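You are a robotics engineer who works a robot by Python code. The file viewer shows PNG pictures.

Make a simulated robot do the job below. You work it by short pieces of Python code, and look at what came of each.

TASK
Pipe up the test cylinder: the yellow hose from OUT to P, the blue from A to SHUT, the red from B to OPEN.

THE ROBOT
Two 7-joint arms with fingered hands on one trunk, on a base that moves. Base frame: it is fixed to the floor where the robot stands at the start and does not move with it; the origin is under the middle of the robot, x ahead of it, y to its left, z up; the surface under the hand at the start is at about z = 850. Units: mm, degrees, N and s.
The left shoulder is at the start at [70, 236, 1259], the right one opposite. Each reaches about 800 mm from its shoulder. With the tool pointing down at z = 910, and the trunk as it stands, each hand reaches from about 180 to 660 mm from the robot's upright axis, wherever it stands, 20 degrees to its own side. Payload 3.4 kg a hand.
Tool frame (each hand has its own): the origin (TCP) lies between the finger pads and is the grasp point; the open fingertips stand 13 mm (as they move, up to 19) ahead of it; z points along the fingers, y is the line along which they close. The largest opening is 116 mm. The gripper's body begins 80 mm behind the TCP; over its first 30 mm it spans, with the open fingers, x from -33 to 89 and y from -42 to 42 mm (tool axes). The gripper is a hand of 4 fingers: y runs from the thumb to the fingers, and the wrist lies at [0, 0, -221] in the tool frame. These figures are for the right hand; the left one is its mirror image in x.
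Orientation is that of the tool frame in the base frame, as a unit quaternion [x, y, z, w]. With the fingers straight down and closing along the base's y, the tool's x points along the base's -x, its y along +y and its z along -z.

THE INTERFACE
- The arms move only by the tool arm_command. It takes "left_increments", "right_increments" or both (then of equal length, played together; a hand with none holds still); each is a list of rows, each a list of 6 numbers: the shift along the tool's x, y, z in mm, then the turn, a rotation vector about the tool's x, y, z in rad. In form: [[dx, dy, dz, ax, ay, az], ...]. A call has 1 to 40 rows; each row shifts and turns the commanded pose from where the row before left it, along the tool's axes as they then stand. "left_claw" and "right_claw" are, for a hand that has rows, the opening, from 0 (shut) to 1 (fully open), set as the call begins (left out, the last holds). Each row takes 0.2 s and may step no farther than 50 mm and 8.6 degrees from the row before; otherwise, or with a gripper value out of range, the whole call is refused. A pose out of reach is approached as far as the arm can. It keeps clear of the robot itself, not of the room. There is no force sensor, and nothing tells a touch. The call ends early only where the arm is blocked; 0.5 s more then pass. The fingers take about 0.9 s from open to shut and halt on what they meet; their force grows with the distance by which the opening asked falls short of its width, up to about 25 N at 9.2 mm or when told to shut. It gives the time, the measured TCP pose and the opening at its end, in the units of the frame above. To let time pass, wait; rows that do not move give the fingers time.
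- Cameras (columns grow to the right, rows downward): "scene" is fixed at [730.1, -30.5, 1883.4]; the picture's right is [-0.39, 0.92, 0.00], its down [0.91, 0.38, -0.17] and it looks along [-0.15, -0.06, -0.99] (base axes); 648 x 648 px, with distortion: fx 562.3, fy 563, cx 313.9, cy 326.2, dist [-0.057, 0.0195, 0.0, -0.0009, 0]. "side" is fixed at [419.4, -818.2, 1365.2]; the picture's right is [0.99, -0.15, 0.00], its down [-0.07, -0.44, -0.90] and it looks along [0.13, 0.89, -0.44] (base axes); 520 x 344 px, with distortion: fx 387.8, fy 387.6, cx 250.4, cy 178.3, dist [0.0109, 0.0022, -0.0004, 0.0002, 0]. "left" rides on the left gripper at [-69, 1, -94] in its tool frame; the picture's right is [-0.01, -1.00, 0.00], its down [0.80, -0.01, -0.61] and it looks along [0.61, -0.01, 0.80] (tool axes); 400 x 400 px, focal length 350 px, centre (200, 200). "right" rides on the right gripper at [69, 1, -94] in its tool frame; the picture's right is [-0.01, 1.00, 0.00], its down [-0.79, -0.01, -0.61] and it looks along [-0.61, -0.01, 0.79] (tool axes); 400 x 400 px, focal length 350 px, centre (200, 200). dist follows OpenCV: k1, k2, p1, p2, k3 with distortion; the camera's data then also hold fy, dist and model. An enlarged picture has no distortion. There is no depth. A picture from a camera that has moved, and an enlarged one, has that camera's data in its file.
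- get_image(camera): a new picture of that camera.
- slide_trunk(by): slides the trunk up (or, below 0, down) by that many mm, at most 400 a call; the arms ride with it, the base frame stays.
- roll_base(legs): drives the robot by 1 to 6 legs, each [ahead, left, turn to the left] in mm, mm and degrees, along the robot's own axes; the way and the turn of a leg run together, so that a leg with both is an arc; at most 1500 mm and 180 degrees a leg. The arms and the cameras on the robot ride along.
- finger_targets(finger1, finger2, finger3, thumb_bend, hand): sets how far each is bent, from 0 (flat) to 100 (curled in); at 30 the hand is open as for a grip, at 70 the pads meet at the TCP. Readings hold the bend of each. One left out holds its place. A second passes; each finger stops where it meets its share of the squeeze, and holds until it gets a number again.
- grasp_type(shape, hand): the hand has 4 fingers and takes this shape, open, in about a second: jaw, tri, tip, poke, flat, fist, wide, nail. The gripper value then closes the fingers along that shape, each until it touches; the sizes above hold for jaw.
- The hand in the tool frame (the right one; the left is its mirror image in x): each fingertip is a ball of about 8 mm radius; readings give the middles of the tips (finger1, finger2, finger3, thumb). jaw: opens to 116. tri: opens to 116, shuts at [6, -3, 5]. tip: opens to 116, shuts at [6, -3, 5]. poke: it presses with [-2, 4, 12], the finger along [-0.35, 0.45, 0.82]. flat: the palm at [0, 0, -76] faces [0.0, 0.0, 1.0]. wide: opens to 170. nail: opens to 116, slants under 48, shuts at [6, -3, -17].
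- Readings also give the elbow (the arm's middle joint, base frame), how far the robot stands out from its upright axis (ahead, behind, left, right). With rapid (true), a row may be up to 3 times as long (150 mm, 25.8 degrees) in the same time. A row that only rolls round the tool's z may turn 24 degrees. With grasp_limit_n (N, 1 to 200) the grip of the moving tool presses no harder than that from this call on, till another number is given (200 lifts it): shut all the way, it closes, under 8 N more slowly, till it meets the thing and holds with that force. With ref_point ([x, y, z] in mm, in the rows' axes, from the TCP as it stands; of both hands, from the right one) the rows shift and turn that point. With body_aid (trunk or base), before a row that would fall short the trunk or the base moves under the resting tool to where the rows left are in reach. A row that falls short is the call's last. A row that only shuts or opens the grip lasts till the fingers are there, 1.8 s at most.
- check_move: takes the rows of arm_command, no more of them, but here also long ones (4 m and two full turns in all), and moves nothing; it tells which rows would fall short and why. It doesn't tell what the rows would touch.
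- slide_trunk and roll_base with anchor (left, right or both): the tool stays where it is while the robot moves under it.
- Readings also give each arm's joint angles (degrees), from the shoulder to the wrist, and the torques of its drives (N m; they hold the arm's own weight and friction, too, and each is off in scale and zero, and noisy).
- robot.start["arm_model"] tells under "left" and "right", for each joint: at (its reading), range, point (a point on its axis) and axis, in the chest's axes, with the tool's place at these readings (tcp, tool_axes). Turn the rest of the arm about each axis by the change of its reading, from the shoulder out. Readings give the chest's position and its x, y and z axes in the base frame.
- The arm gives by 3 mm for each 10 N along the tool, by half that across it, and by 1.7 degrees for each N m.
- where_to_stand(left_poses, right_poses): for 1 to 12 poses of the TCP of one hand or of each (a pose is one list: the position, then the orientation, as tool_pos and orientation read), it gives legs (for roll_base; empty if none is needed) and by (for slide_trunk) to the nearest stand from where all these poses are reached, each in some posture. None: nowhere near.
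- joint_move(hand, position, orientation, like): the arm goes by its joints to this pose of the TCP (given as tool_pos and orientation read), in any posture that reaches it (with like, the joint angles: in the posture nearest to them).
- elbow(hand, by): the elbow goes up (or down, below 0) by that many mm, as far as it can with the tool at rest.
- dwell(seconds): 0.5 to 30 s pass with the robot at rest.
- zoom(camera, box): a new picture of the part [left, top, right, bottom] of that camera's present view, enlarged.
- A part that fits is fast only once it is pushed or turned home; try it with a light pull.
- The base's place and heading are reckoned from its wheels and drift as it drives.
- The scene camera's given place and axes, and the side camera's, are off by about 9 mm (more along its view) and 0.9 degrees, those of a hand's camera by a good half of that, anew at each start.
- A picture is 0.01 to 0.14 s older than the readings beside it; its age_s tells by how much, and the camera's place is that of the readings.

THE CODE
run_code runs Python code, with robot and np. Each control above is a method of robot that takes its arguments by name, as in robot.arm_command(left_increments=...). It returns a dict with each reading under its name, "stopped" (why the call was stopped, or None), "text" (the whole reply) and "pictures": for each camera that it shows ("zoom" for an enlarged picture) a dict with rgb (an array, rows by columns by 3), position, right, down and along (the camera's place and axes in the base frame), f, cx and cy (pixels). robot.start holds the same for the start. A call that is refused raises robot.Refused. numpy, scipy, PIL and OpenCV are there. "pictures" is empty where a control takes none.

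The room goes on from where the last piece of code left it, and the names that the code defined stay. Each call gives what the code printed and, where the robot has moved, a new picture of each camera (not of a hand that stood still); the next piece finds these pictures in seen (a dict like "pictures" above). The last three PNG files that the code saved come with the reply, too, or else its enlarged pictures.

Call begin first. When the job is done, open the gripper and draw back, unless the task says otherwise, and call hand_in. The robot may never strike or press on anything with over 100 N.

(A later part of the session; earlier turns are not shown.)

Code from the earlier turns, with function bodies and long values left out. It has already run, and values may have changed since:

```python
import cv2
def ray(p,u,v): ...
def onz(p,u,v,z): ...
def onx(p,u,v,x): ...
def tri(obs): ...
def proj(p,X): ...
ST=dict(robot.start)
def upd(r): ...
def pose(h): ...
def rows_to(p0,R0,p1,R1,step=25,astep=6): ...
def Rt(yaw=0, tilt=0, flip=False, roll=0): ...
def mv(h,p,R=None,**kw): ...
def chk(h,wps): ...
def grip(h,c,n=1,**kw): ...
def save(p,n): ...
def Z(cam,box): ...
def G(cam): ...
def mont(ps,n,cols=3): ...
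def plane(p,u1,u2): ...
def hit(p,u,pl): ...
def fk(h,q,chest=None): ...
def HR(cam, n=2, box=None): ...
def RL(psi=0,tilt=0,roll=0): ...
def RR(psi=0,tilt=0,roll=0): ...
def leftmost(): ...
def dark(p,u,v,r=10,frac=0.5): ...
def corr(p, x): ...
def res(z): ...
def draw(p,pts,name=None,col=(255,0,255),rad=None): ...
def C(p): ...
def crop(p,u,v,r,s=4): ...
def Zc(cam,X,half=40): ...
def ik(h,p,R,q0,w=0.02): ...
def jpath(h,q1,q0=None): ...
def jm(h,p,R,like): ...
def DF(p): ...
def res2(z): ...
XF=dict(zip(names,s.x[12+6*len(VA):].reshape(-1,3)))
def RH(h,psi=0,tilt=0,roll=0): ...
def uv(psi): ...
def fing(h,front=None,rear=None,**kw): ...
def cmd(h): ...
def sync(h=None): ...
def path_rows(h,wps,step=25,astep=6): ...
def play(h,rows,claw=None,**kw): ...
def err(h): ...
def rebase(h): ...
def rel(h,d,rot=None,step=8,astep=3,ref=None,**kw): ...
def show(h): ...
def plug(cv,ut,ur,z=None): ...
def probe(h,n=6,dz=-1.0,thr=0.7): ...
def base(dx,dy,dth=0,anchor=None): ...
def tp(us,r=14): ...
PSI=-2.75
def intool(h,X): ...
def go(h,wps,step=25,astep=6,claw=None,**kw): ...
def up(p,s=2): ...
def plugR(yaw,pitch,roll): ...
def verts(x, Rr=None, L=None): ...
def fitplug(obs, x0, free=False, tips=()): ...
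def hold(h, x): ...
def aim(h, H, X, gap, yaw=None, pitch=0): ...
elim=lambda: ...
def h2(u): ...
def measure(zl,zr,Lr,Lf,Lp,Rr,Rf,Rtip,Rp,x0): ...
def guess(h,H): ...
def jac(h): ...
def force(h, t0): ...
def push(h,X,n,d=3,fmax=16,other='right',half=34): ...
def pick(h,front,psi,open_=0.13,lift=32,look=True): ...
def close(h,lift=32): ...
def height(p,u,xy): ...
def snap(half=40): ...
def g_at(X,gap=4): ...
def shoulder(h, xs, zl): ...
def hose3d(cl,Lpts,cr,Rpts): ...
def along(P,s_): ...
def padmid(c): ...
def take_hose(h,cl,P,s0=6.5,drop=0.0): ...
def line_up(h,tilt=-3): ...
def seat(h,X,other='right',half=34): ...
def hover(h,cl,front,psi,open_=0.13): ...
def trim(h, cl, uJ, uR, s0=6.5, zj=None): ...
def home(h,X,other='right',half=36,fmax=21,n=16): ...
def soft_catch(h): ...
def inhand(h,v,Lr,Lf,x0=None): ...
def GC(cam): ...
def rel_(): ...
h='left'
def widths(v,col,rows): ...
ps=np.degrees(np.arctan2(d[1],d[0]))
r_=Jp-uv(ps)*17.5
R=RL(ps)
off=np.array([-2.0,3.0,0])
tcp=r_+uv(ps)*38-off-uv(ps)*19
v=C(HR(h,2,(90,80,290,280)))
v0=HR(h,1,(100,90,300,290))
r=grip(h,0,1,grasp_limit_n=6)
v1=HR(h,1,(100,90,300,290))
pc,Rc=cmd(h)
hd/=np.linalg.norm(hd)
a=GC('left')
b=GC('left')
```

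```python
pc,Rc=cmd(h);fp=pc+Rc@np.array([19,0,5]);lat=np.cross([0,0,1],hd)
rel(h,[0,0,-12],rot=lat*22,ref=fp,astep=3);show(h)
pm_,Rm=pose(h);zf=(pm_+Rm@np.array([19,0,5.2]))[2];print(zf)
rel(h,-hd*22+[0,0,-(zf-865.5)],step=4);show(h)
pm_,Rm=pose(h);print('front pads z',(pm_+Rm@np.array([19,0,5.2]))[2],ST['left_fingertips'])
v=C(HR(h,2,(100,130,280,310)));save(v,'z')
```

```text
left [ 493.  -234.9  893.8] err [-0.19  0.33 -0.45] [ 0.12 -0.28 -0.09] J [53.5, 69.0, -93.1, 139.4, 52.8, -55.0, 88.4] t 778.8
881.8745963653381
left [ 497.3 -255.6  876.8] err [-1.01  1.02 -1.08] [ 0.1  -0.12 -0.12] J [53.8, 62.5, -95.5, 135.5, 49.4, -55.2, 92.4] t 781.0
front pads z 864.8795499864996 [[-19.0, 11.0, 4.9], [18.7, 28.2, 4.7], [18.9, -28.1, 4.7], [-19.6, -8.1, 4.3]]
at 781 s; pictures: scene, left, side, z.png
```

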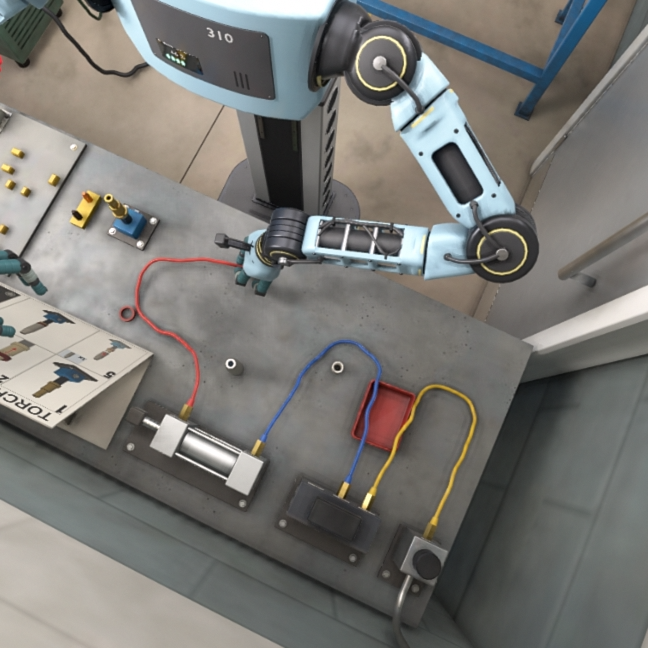

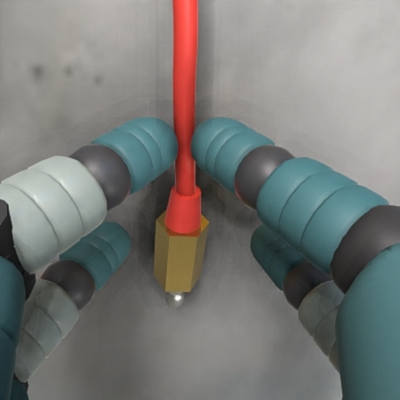

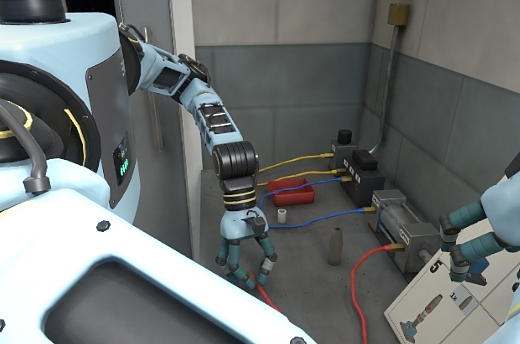

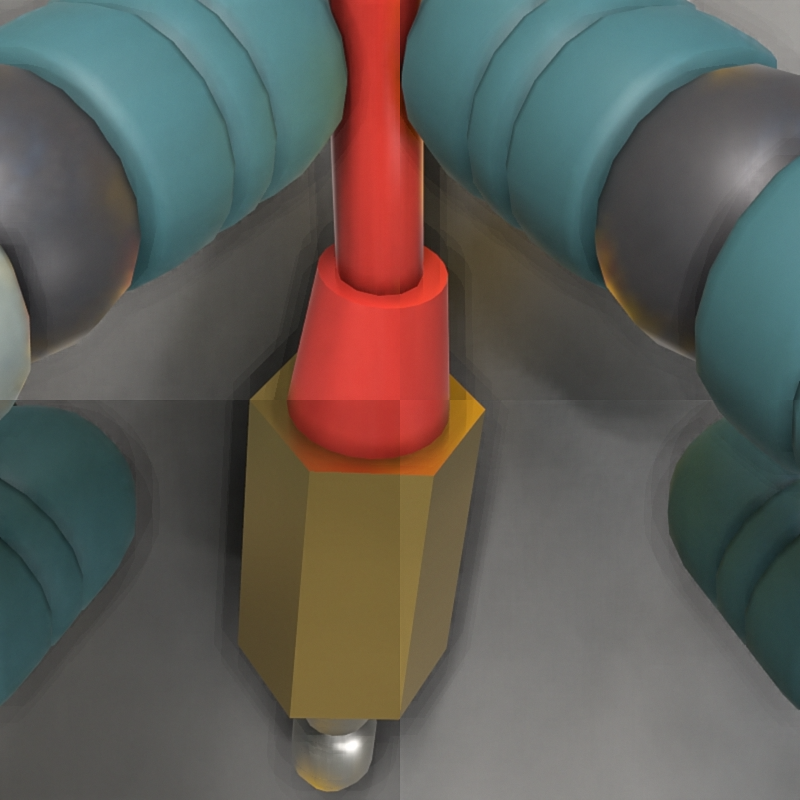

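```python
x=inhand(h,v,[(250,399),(309,471),(434,475),(486,408)],[(238,643),(290,718),(399,719),(446,650)]);print(padmid(v))
```

```text
rms px 0.51 [ 494.16 -223.9   857.68   97.05  -20.24   -5.84]
face from pads [16.44  4.88  1.55] axis [ 0.99  0.1  -0.03] axis at pads (y, z down) [3.19 2.  ]
[ 492.78 -239.31  865.24]
at 781 s; pictures: none, as the robot has not moved
```

```python
pc,Rc=cmd(h);fp=pc+Rc@np.array([19,0,5])
rel(h,np.array([0,0,-1.5]),rot=lat*5,ref=fp,astep=2.5);show(h)
r=grip(h,None,1,grasp_limit_n=16) if False else None
r=upd(robot.arm_command(left_increments=[[0]*6],grasp_limit_n=16));print(r['left_fingertips'])
v0=C(HR(h,1,(100,130,280,310)))
fing(h,front=63)
v1=C(HR(h,1,(100,130,280,310)))
fing(h,front=70)
upd(robot.dwell(seconds=0.5));print(ST['left_fingertips'])
v2=C(HR(h,1,(100,130,280,310)))
mont([v0,v1,v2],'z');print(padmid(v2))
```

```text
left [ 497.4 -255.   877.1] err [-0.66  0.57 -0.61] [ 0.01 -0.16 -0.23] J [52.1, 66.6, -95.6, 135.7, 49.4, -47.3, 89.0] t 782.0
[[-19.0, 11.0, 4.9], [18.7, 28.2, 4.7], [18.9, -28.1, 4.7], [-19.6, -8.1, 4.3]]
tips [[-19.0, 11.0, 4.9], [18.9, 17.7, 4.6], [19.9, -17.7, 4.9], [-19.6, -8.1, 4.3]] [68.0, 63.0, 63.0, 70.0]
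tips [[-19.0, 11.0, 4.9], [18.6, 14.1, 7.2], [19.5, -13.6, 7.1], [-19.6, -8.1, 4.3]] [68.0, 65.0, 65.0, 70.0]
[[-19.0, 11.0, 4.9], [18.6, 14.1, 7.2], [19.5, -13.6, 7.1], [-19.6, -8.1, 4.3]]
[ 494.03 -239.25  863.6 ]
at 785 s; pictures: scene, left, side, z.png
```

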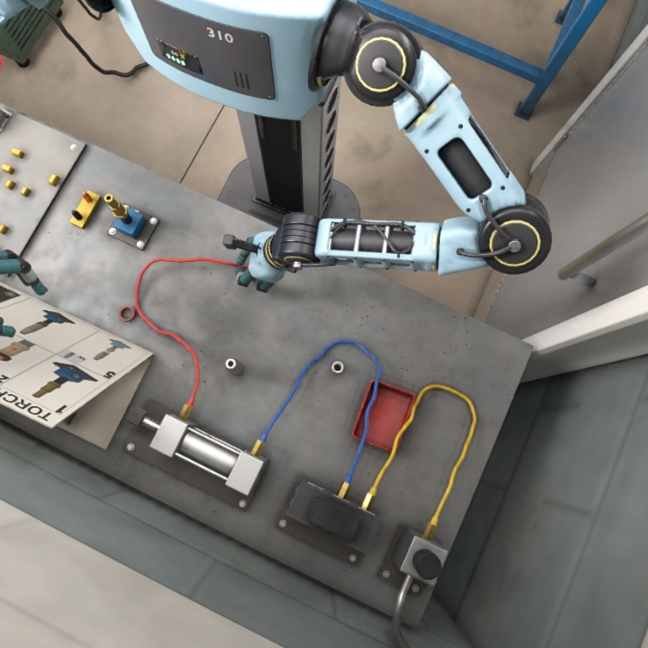

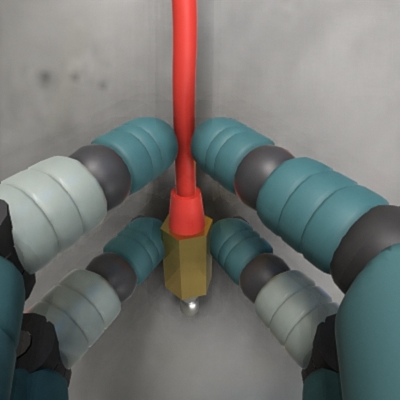

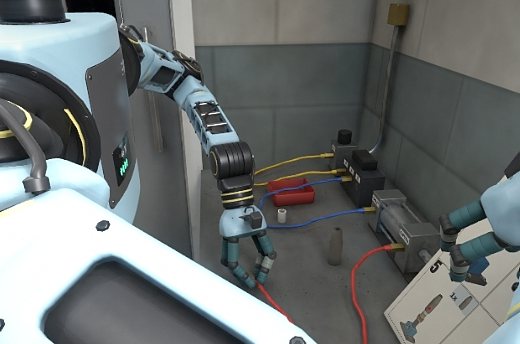

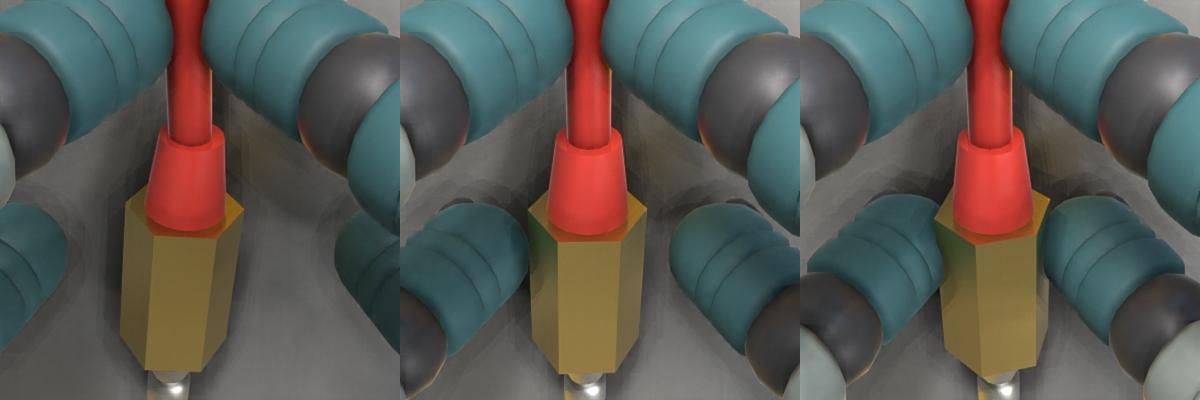

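```python
rel(h,[2,6,20],step=5)
pc,Rc=cmd(h);fp=pc+Rc@np.array([19,0,5])
rel(h,np.array([25,25,25]),rot=-lat*27,ref=fp,step=8,astep=4);show(h);print(ST['left_fingertips'])
v=C(HR(h,2,(100,150,280,330)));save(v,'z')
```

```text
left [ 525.  -228.   913.6] err [-1.07  0.79 -1.03] [-0.25  0.05 -0.07] J [65.7, 50.0, -92.6, 130.2, 64.2, -83.8, 95.3] t 788.9
[[-19.0, 11.0, 4.9], [18.6, 14.1, 7.2], [19.5, -13.6, 7.1], [-19.6, -8.1, 4.3]]
at 789 s; pictures: scene, left, side, z.png
```

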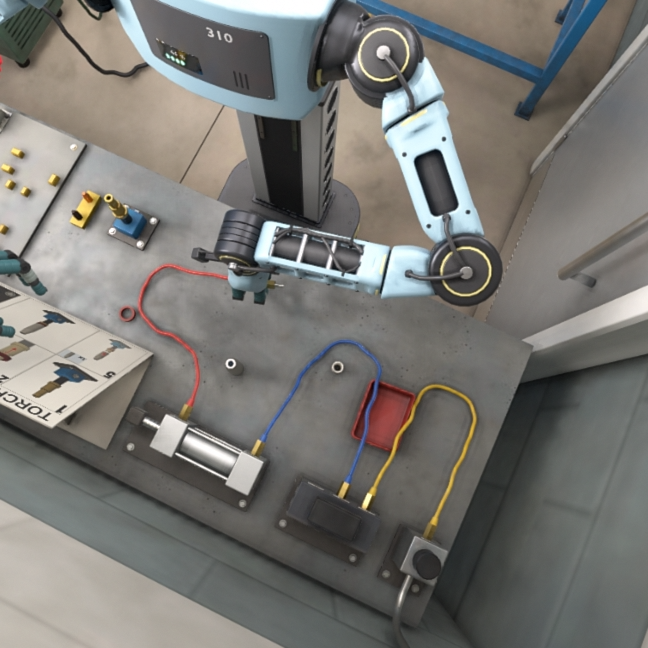

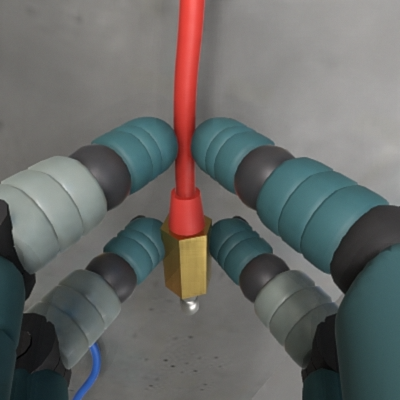

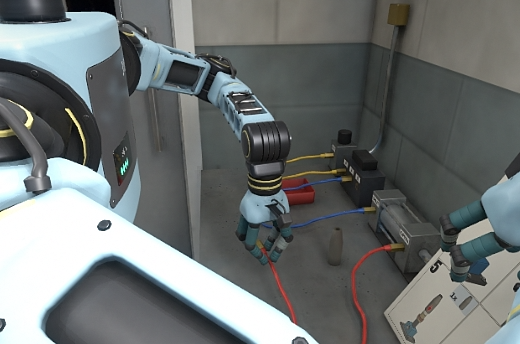

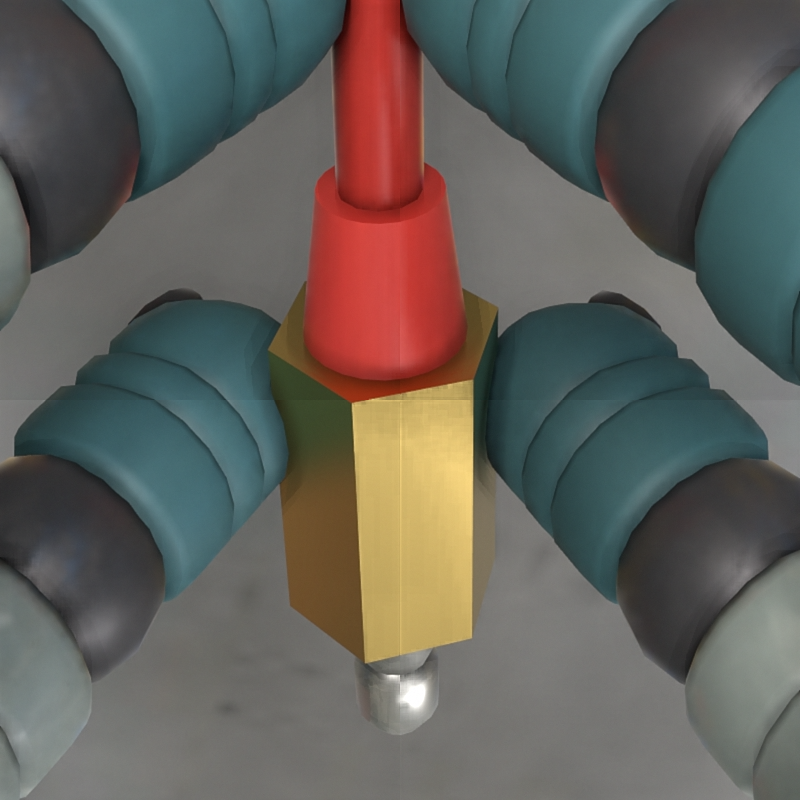

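```python
x=inhand(h,v,[(268,350),(352,402),(473,380),(498,310)],[(290,604),(365,663),(472,638)]);H=hold(h,x);print(H)
PB=XF['B']
w=[aim(h,H,np.array(P_,float),0,yaw=y_) for P_,y_ in [((560,-140,935),80),((605,-90,950),62)]]
go(h,w,step=10,astep=4);show(h);z1=Z('scene',(120,230,400,510))
go(h,[aim(h,H,np.array([670,-35,955.]),0,yaw=42)],step=10,astep=4);show(h);print(ST['left_elbow'],ST['left_fingertips'])
z2=Z('scene',(120,230,400,510));mont([z1,z2],'z')
```

```text
rms px 0.79 [ 516.9  -191.92  908.91  104.18    4.    -15.78]
face from pads [17.24  0.63 -0.37] axis [ 1.   -0.01 -0.07] axis at pads (y, z down) [0.87 0.91]
(array([37.99, -0.33,  5.71]), array([ 1.  , -0.01, -0.07]))
left [ 587.7 -121.9  957.9] err [ 0.43  1.15 -0.45] [-0.06  0.12 -0.21] J [72.5, 68.6, -86.6, 122.6, 81.2, -80.7, 25.3] t 792.7
left [641.3 -59.6 962.3] err [-0.74  0.39 -1.05] [-0.04 -0.33 -0.17] J [73.8, 68.2, -84.6, 107.5, 85.0, -82.8, -9.7] t 795.6
[397.6, 118.8, 1231.4] [[-19.0, 11.0, 4.9], [18.6, 14.1, 7.2], [19.5, -13.6, 7.1], [-19.6, -8.1, 4.3]]
at 796 s; pictures: scene, left, side, z.png
```

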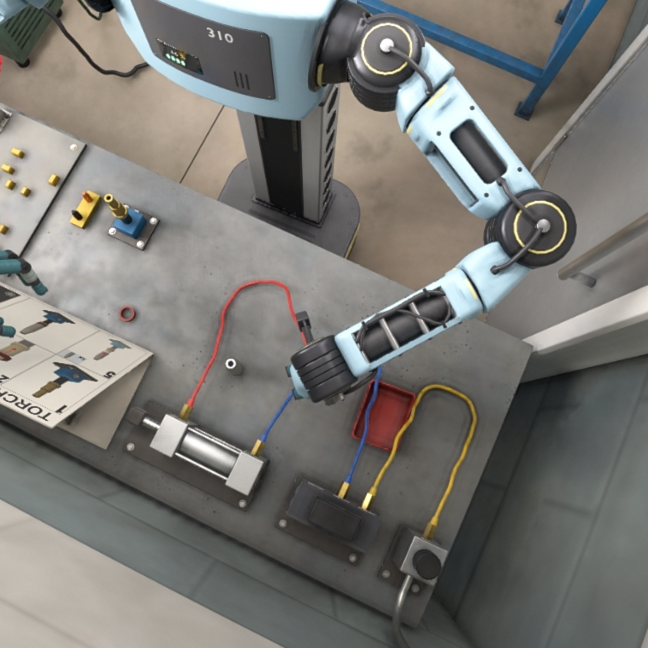

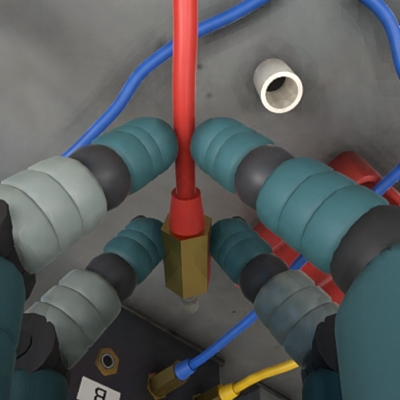

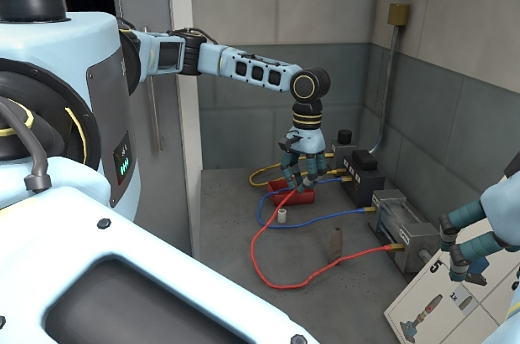

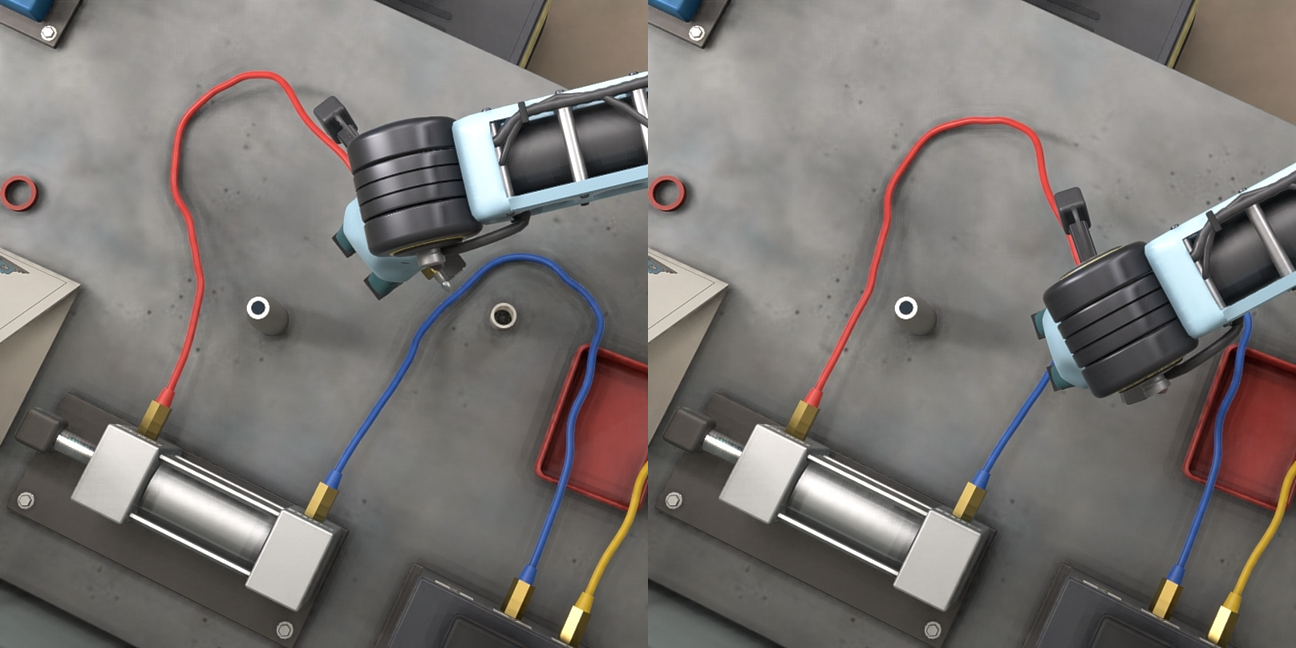

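```python
go(h,[aim(h,H,np.array([715,-15,930.]),0,yaw=22)],step=8,astep=4);show(h);z1=Z('scene',(150,260,370,480))
go(h,[aim(h,H,np.array([745,-2,912.]),0,yaw=6)],step=8,astep=4);show(h);print(ST['left_elbow'],ST['left_fingertips'])
z2=Z('scene',(150,260,370,480));mont([z1,z2],'z')
```

```text
left [680.6 -28.4 937.3] err [ 0.42  0.52 -1.05] [ 0.35 -0.08 -0.07] J [75.0, 62.3, -88.0, 92.8, 85.2, -81.4, -38.1] t 798.4
left [706.9  -5.8 920.1] err [-0.79 -0.02 -0.25] [ 0.13 -0.09  0.1 ] J [73.8, 57.6, -88.1, 81.6, 84.8, -80.3, -60.3] t 800.5
[440.1, 90.1, 1216.8] [[-19.0, 11.0, 4.9], [18.6, 14.1, 7.2], [19.5, -13.6, 7.1], [-19.6, -8.1, 4.3]]
at 801 s; pictures: scene, left, side, z.png
```

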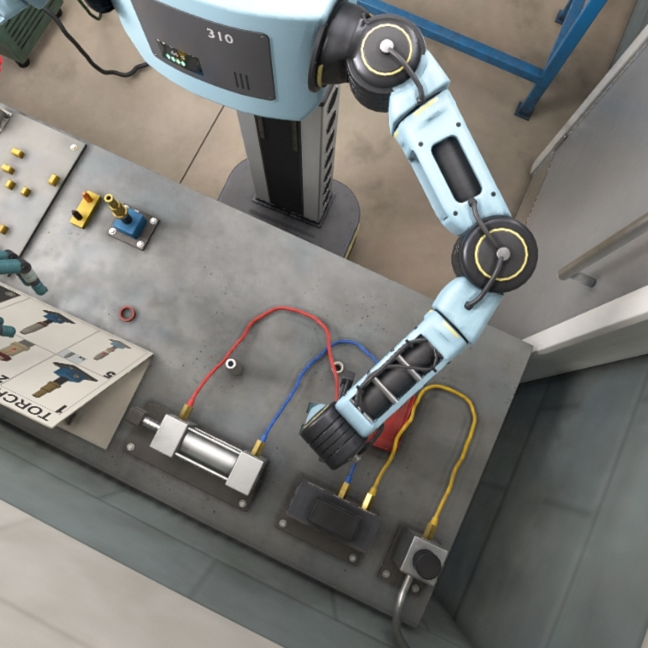

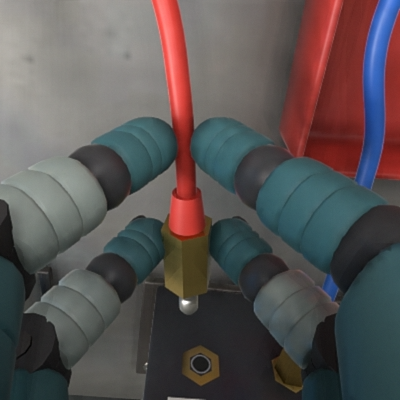

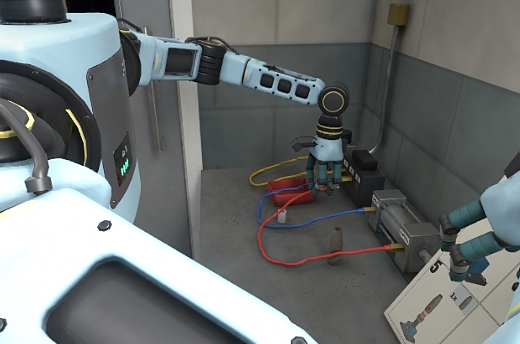

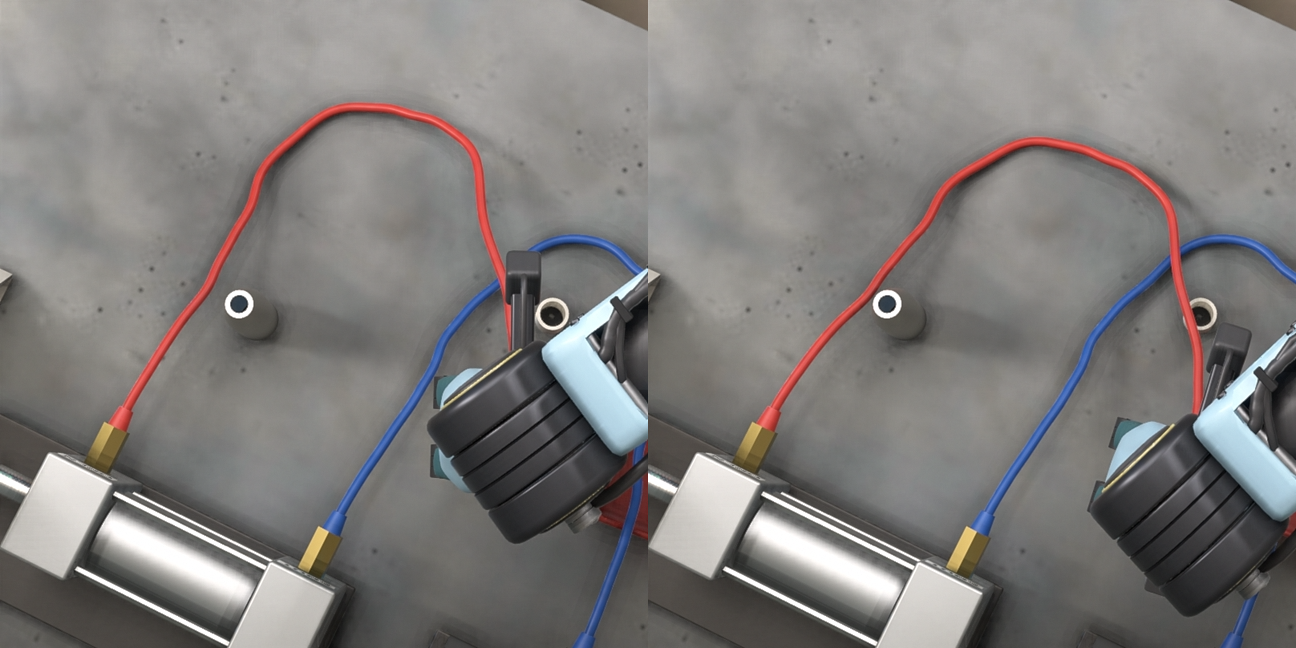

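```python
go('right',[((690,-420,1060),RR(85,28)),((660,-330,1020),RR(88,30))],step=15,astep=5,claw=0.8);show('right');rel_()
a=Zc('right',XF['cone']-[0,0,45],70);b=Zc('right',XF['sleeve'],45);c_=Zc('side',XF['cone']-[0,0,45],30);d_=Zc('side',XF['sleeve'],30)
mont([a,b,c_,d_],'z',2)
```

```text
right [ 660.7 -329.6 1021. ] err [0.7 0.4 1. ] [0.18 0.17 0.12] J [63.6, 28.3, -67.5, 101.0, -99.9, 74.7, 67.1] t 804.7
right elbow [ 507.1 -703.1 1156. ] 254 [63.6, 28.3, -67.5, 101.0, -99.9, 74.7, 67.1]
at 805 s; pictures: scene, right, side, z.png
```

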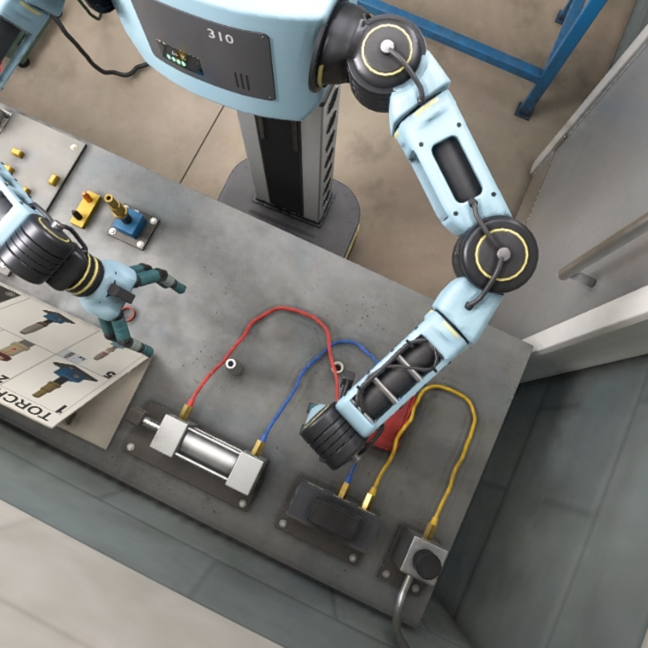

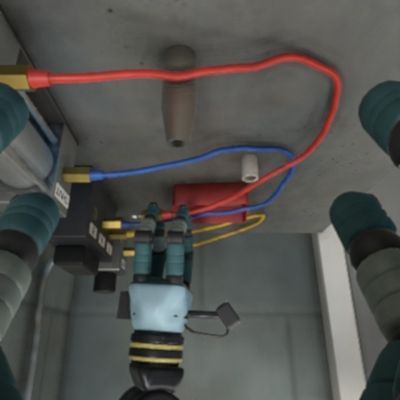

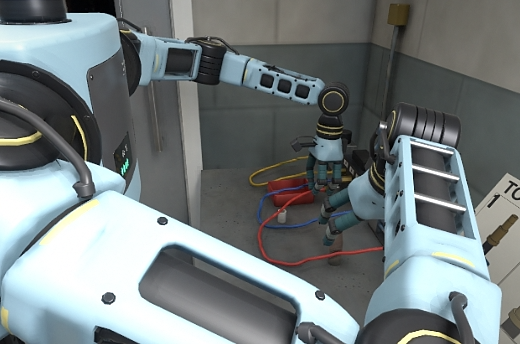

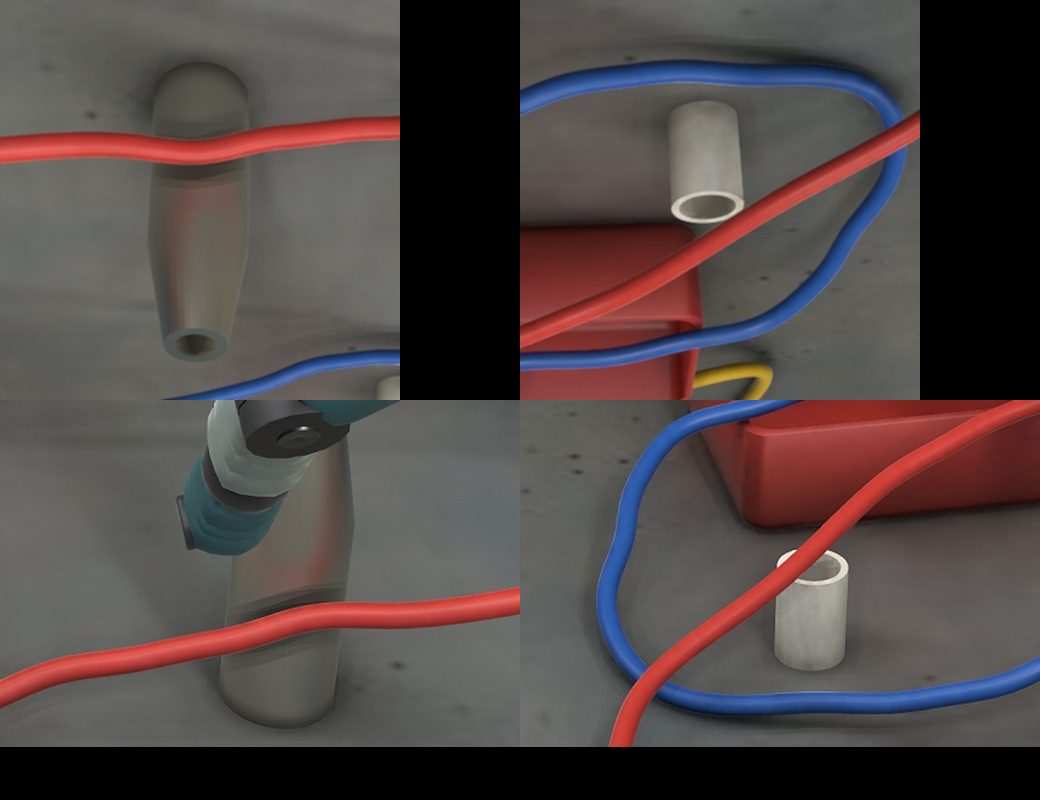

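```python
go('right',[((672,-330,1020),RR(78,30))],step=10,astep=5);show('right')
def cone_top():
    z=Z('scene',(211,344,251,384));g=z['rgb'].astype(float).mean(2)
    m=g>0.5*(np.percentile(g,99)+np.percentile(g,60))
    from scipy import ndimage as ni
    l,n=ni.label(m);k=1+np.argmax(ni.sum(m,l,range(1,n+1)));ys,xs_=np.nonzero(ni.binary_fill_holes(l==k))
    return onz(z,xs_.mean(),ys.mean(),931)[:2],z
c0,z0=cone_top();print(c0);zs=[z0]
for P_,y_ in [(PB+[-52,-5,4],1),(PB+[-41,0,1],-2),(PB-uv(PSI)*31,PSI),(PB-uv(PSI)*22,PSI)]:
    go(h,[aim(h,H,np.array(P_),0,yaw=y_)],step=4,astep=2.5)
    c1,z1=cone_top();print(c1-c0);zs.append(z1)
    if np.linalg.norm(c1-c0)>1.0:break
show(h)
mont([cv2.resize(z['rgb'],(320,320)) for z in zs],'a',5)
zl=Zc('left',PB-uv(PSI)*28,70);zr=Zc('right',PB-uv(PSI)*26,32)
mont([up(zl),up(zr)],'z')
```

```text
right [ 672.3 -329.3 1021. ] err [0.3 0.7 1. ] [0.25 0.01 0.25] J [63.5, 28.6, -68.0, 102.7, -105.4, 73.2, 78.6] t 805.9
[ 696.32 -198.43]
[-0.  0.]
[-0. -0.]
[-0. -0.]
[-0. -0.]
left [749.2  12.4 912.6] err [-0.97  0.9   0.3 ] [-0.06  0.13  0.14] J [73.9, 48.5, -87.0, 63.6, 85.3, -81.0, -77.9] t 810.7
at 811 s; pictures: scene, right, left, side, a.png, z.png
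```

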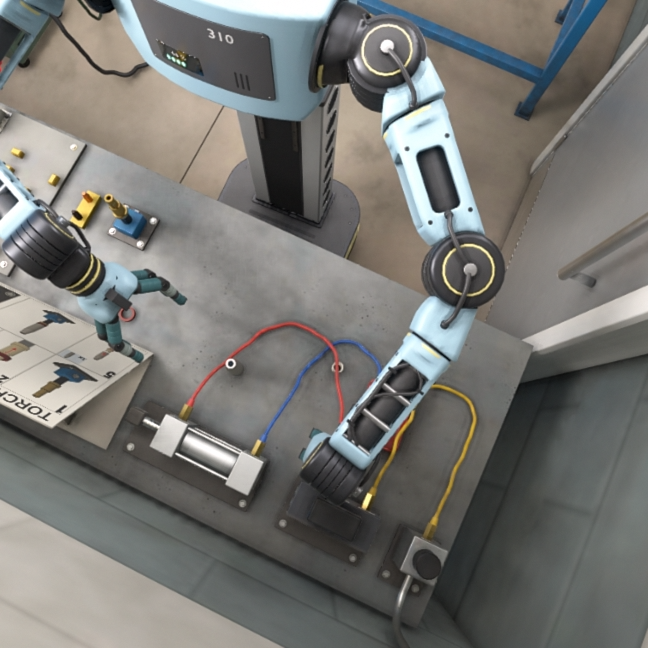

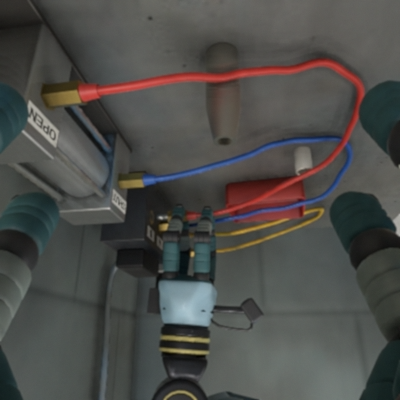

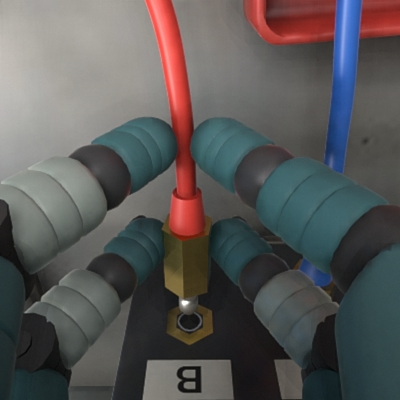

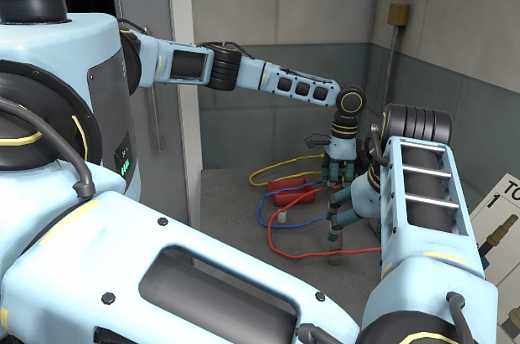

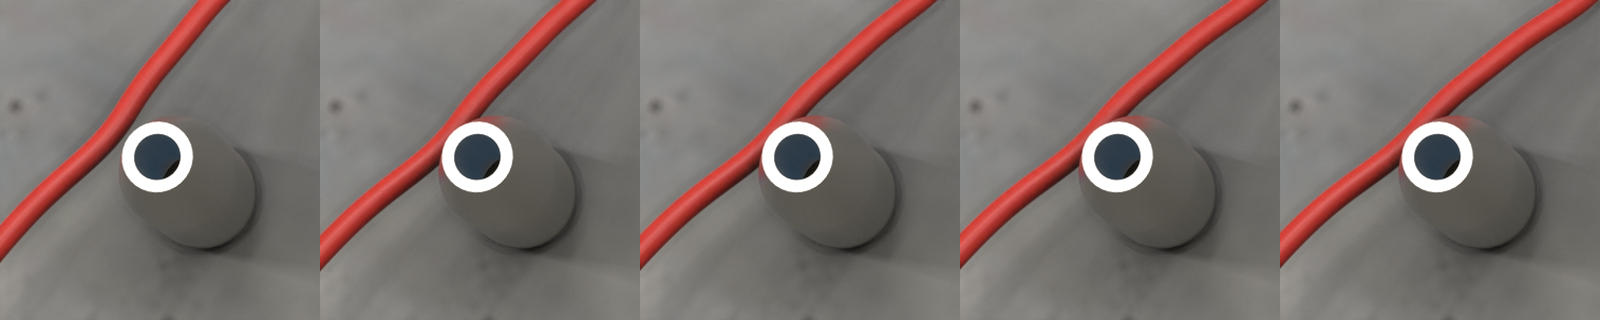

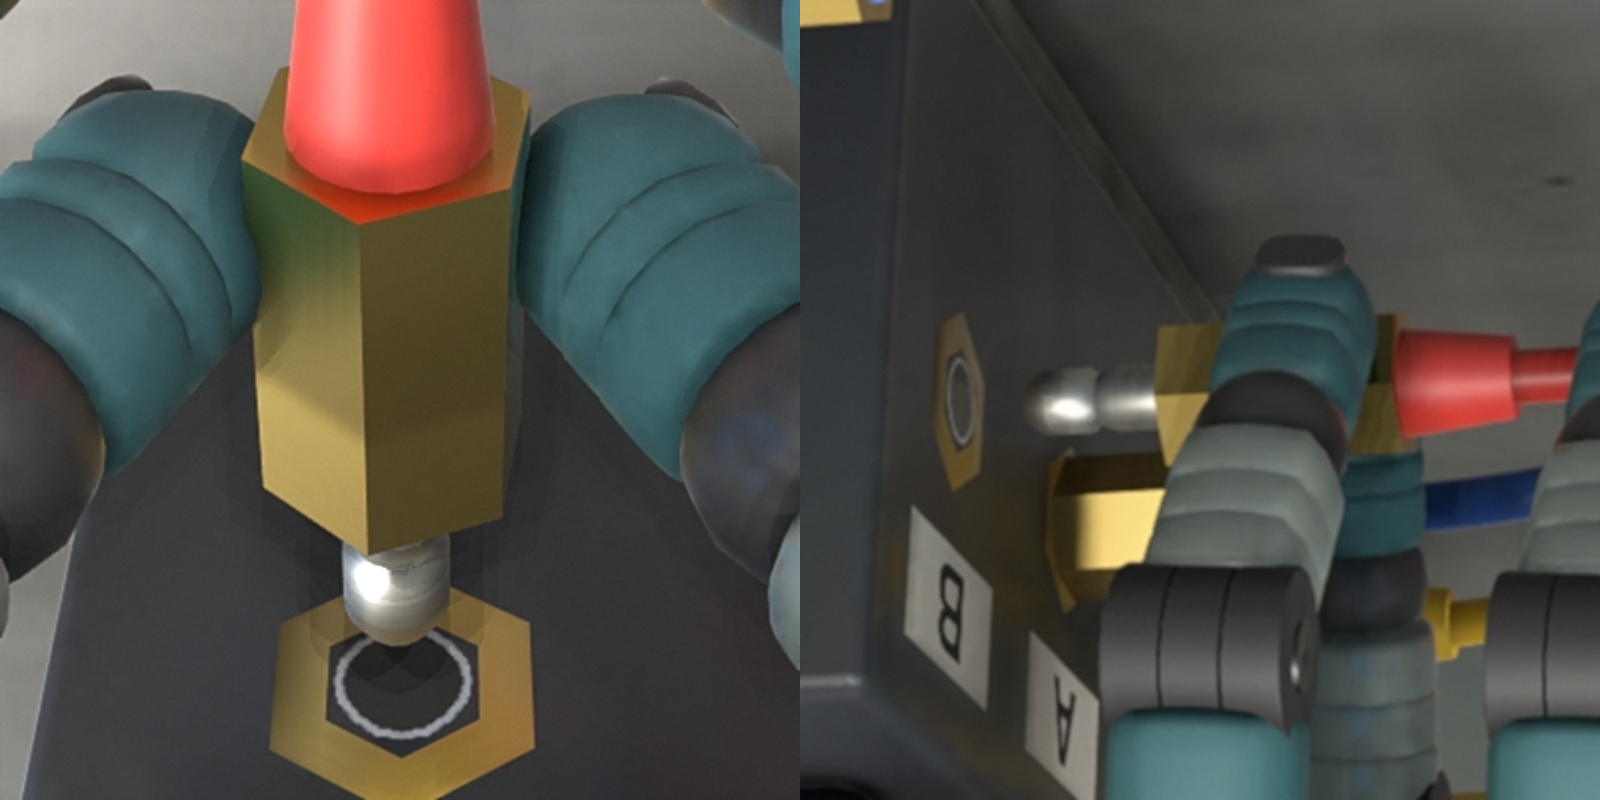

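```python
xs,Xp=measure(zl,zr,[(243,159),(359,224),(510,188),(531,95)],[(263,486),(369,555),(503,517)],(403,683),
 [(1395,314),(1392,383),(1401,452)],[(1158,327),(1155,394),(1166,465)],(1025,402),(960,402),guess(h,H))
H=hold(h,xs);p4,R4=aim(h,H,Xp,18.2);print(p4-cmd(h)[0])
go(h,[(p4,R4)],step=3,astep=2);show(h);print(cone_top()[0]-c0)
zl=Zc('left',PB-uv(PSI)*28,70);zr=Zc('right',PB-uv(PSI)*26,32)
mont([up(zl),up(zr)],'z')
```

```text
rms 0.57 plug [784.72   9.36 905.3   -3.25  -0.25 -20.54] port [808.6    8.29 904.71] off [ 1.99 -0.23 -2.02]
tip - port (along, left, up) [-7.67 -0.21  0.52] face - port [-23.91  -0.07   0.59]
[ 5.66 -0.5  -0.75]
left [755.6  10.7 911.1] err [-0.22 -0.3  -0.45] [ 0.05 -0.08 -0.37] J [74.0, 47.2, -86.9, 61.9, 85.0, -80.7, -78.4] t 811.4
[-0. -0.]
at 811 s; pictures: scene, left, side, z.png
```

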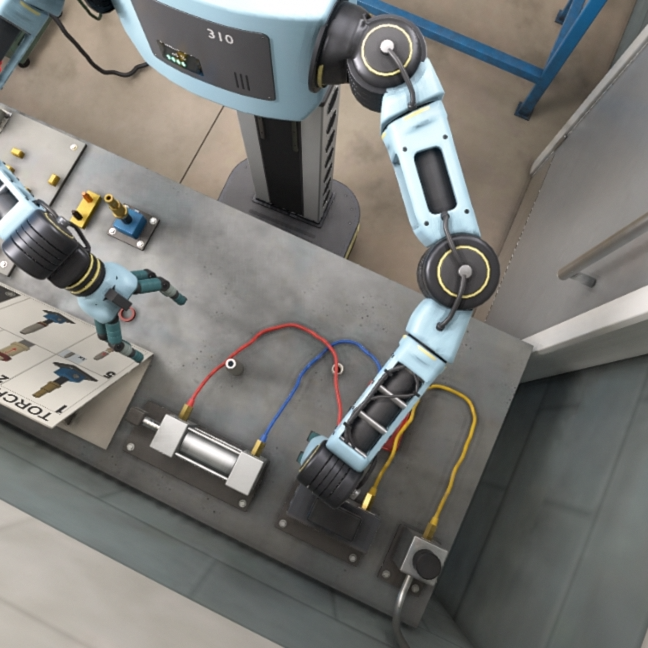

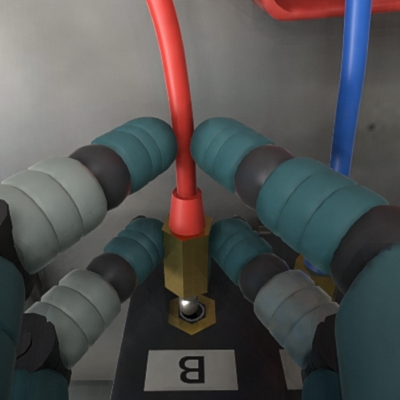

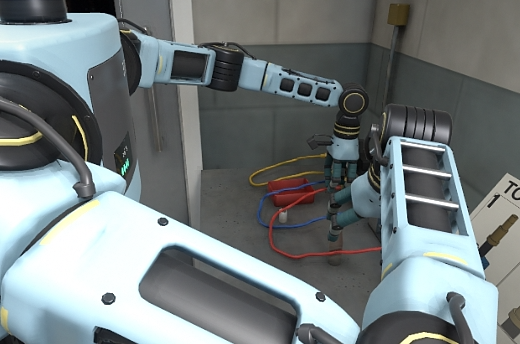

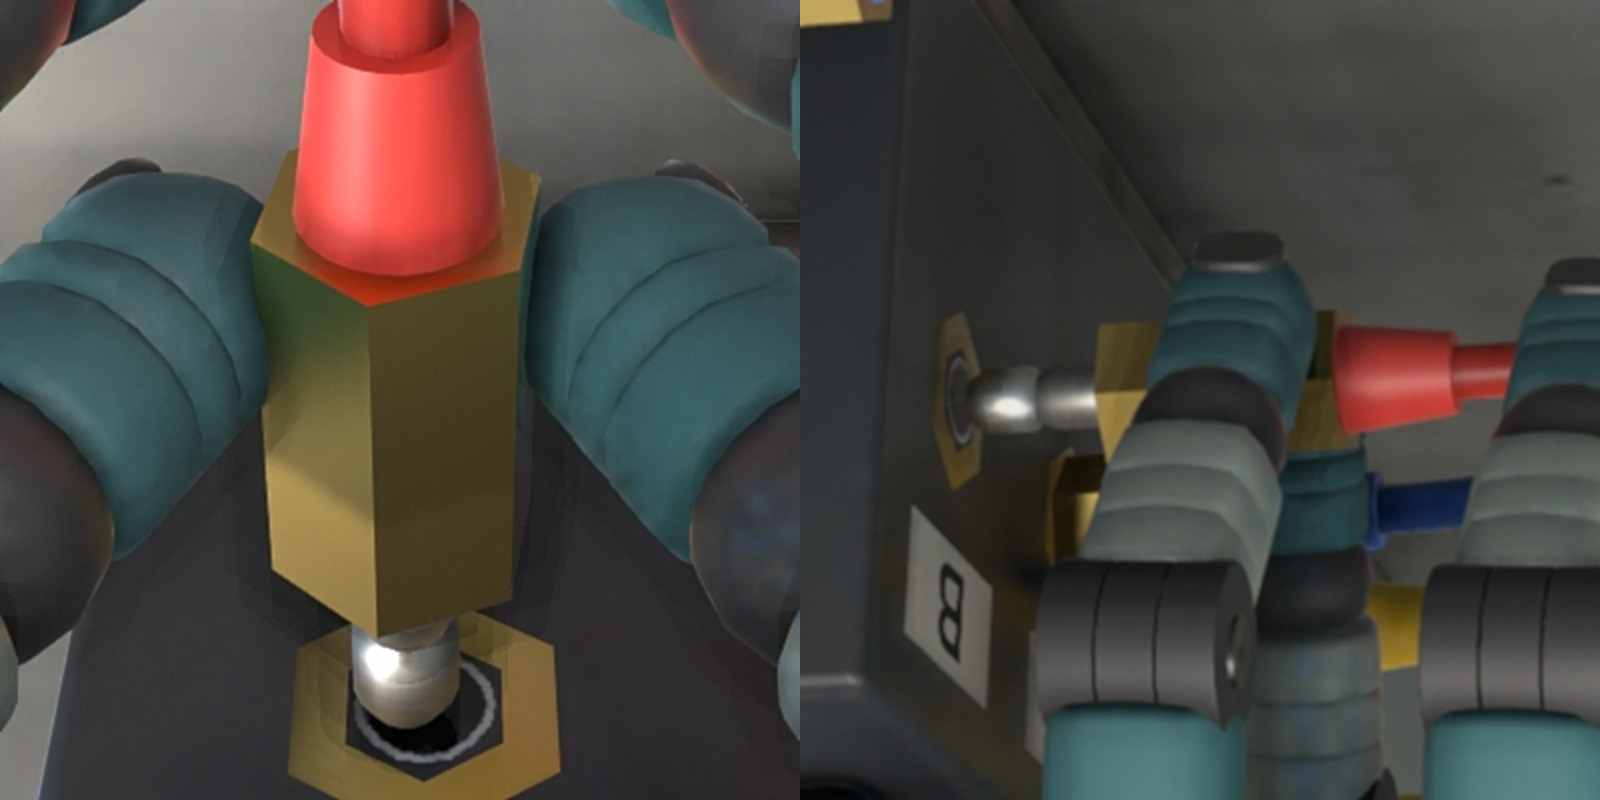

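```python
def slv():
    return [Zc('right',XF['sleeve']-[0,0,8],33),cv2.resize(Zc('side',XF['sleeve']-[0,0,8],22)['rgb'],(600,400)),cv2.resize(Z('scene',(317,349,357,389))['rgb'],(400,400))]
mont(slv(),'z')
```

```text
at 811 s; pictures: z.png
```

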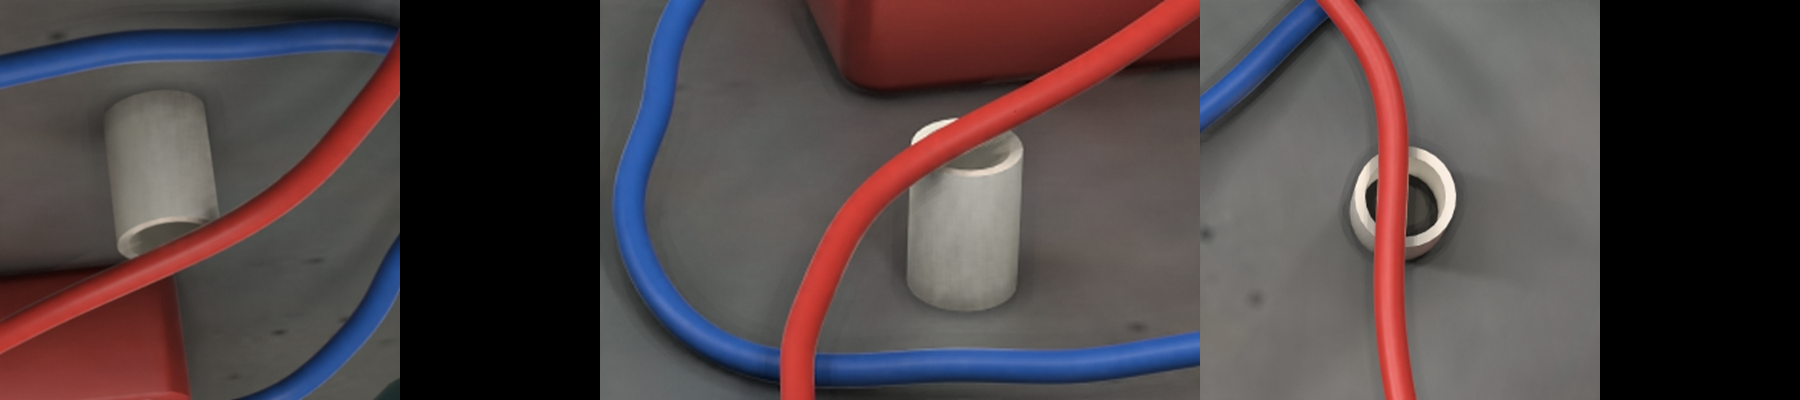

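```python
rel(h,[0,1.0,0.1]);t0=np.array(ST['left_joint torques'])
push(h,PB,3,d=2.8,fmax=5.5,half=33)
print(cone_top()[0]-c0)
r=upd(robot.arm_command(left_increments=[[0]*6],grasp_limit_n=22))
fing(h,front=72,rear=76);upd(robot.dwell(seconds=0.5));print(ST['left_fingertips'],force(h,t0))
mont(slv()+[Zc('right',PB-uv(PSI)*35,40),GC('left')],'a',3)
```

```text
0 [ 0.58  0.83 -0.15] [0.27 0.21 0.63]
1 [-0.12  0.47  0.65] [0.66 0.17 0.83]
2 [-1.41  0.4  -0.55] [3.15 0.26 0.84]
[-0. -0.]
tips [[-19.3, 9.8, 5.1], [18.6, 14.1, 7.2], [18.9, -13.0, 6.3], [-19.3, -9.1, 5.0]] [68.0, 66.0, 66.0, 69.0]
[[-19.3, 9.8, 5.1], [19.1, 12.9, 7.2], [18.9, -13.0, 6.3], [-19.3, -9.1, 5.0]] [3.98 0.22 0.19]
at 815 s; pictures: scene, left, side, z.png, a.png
```

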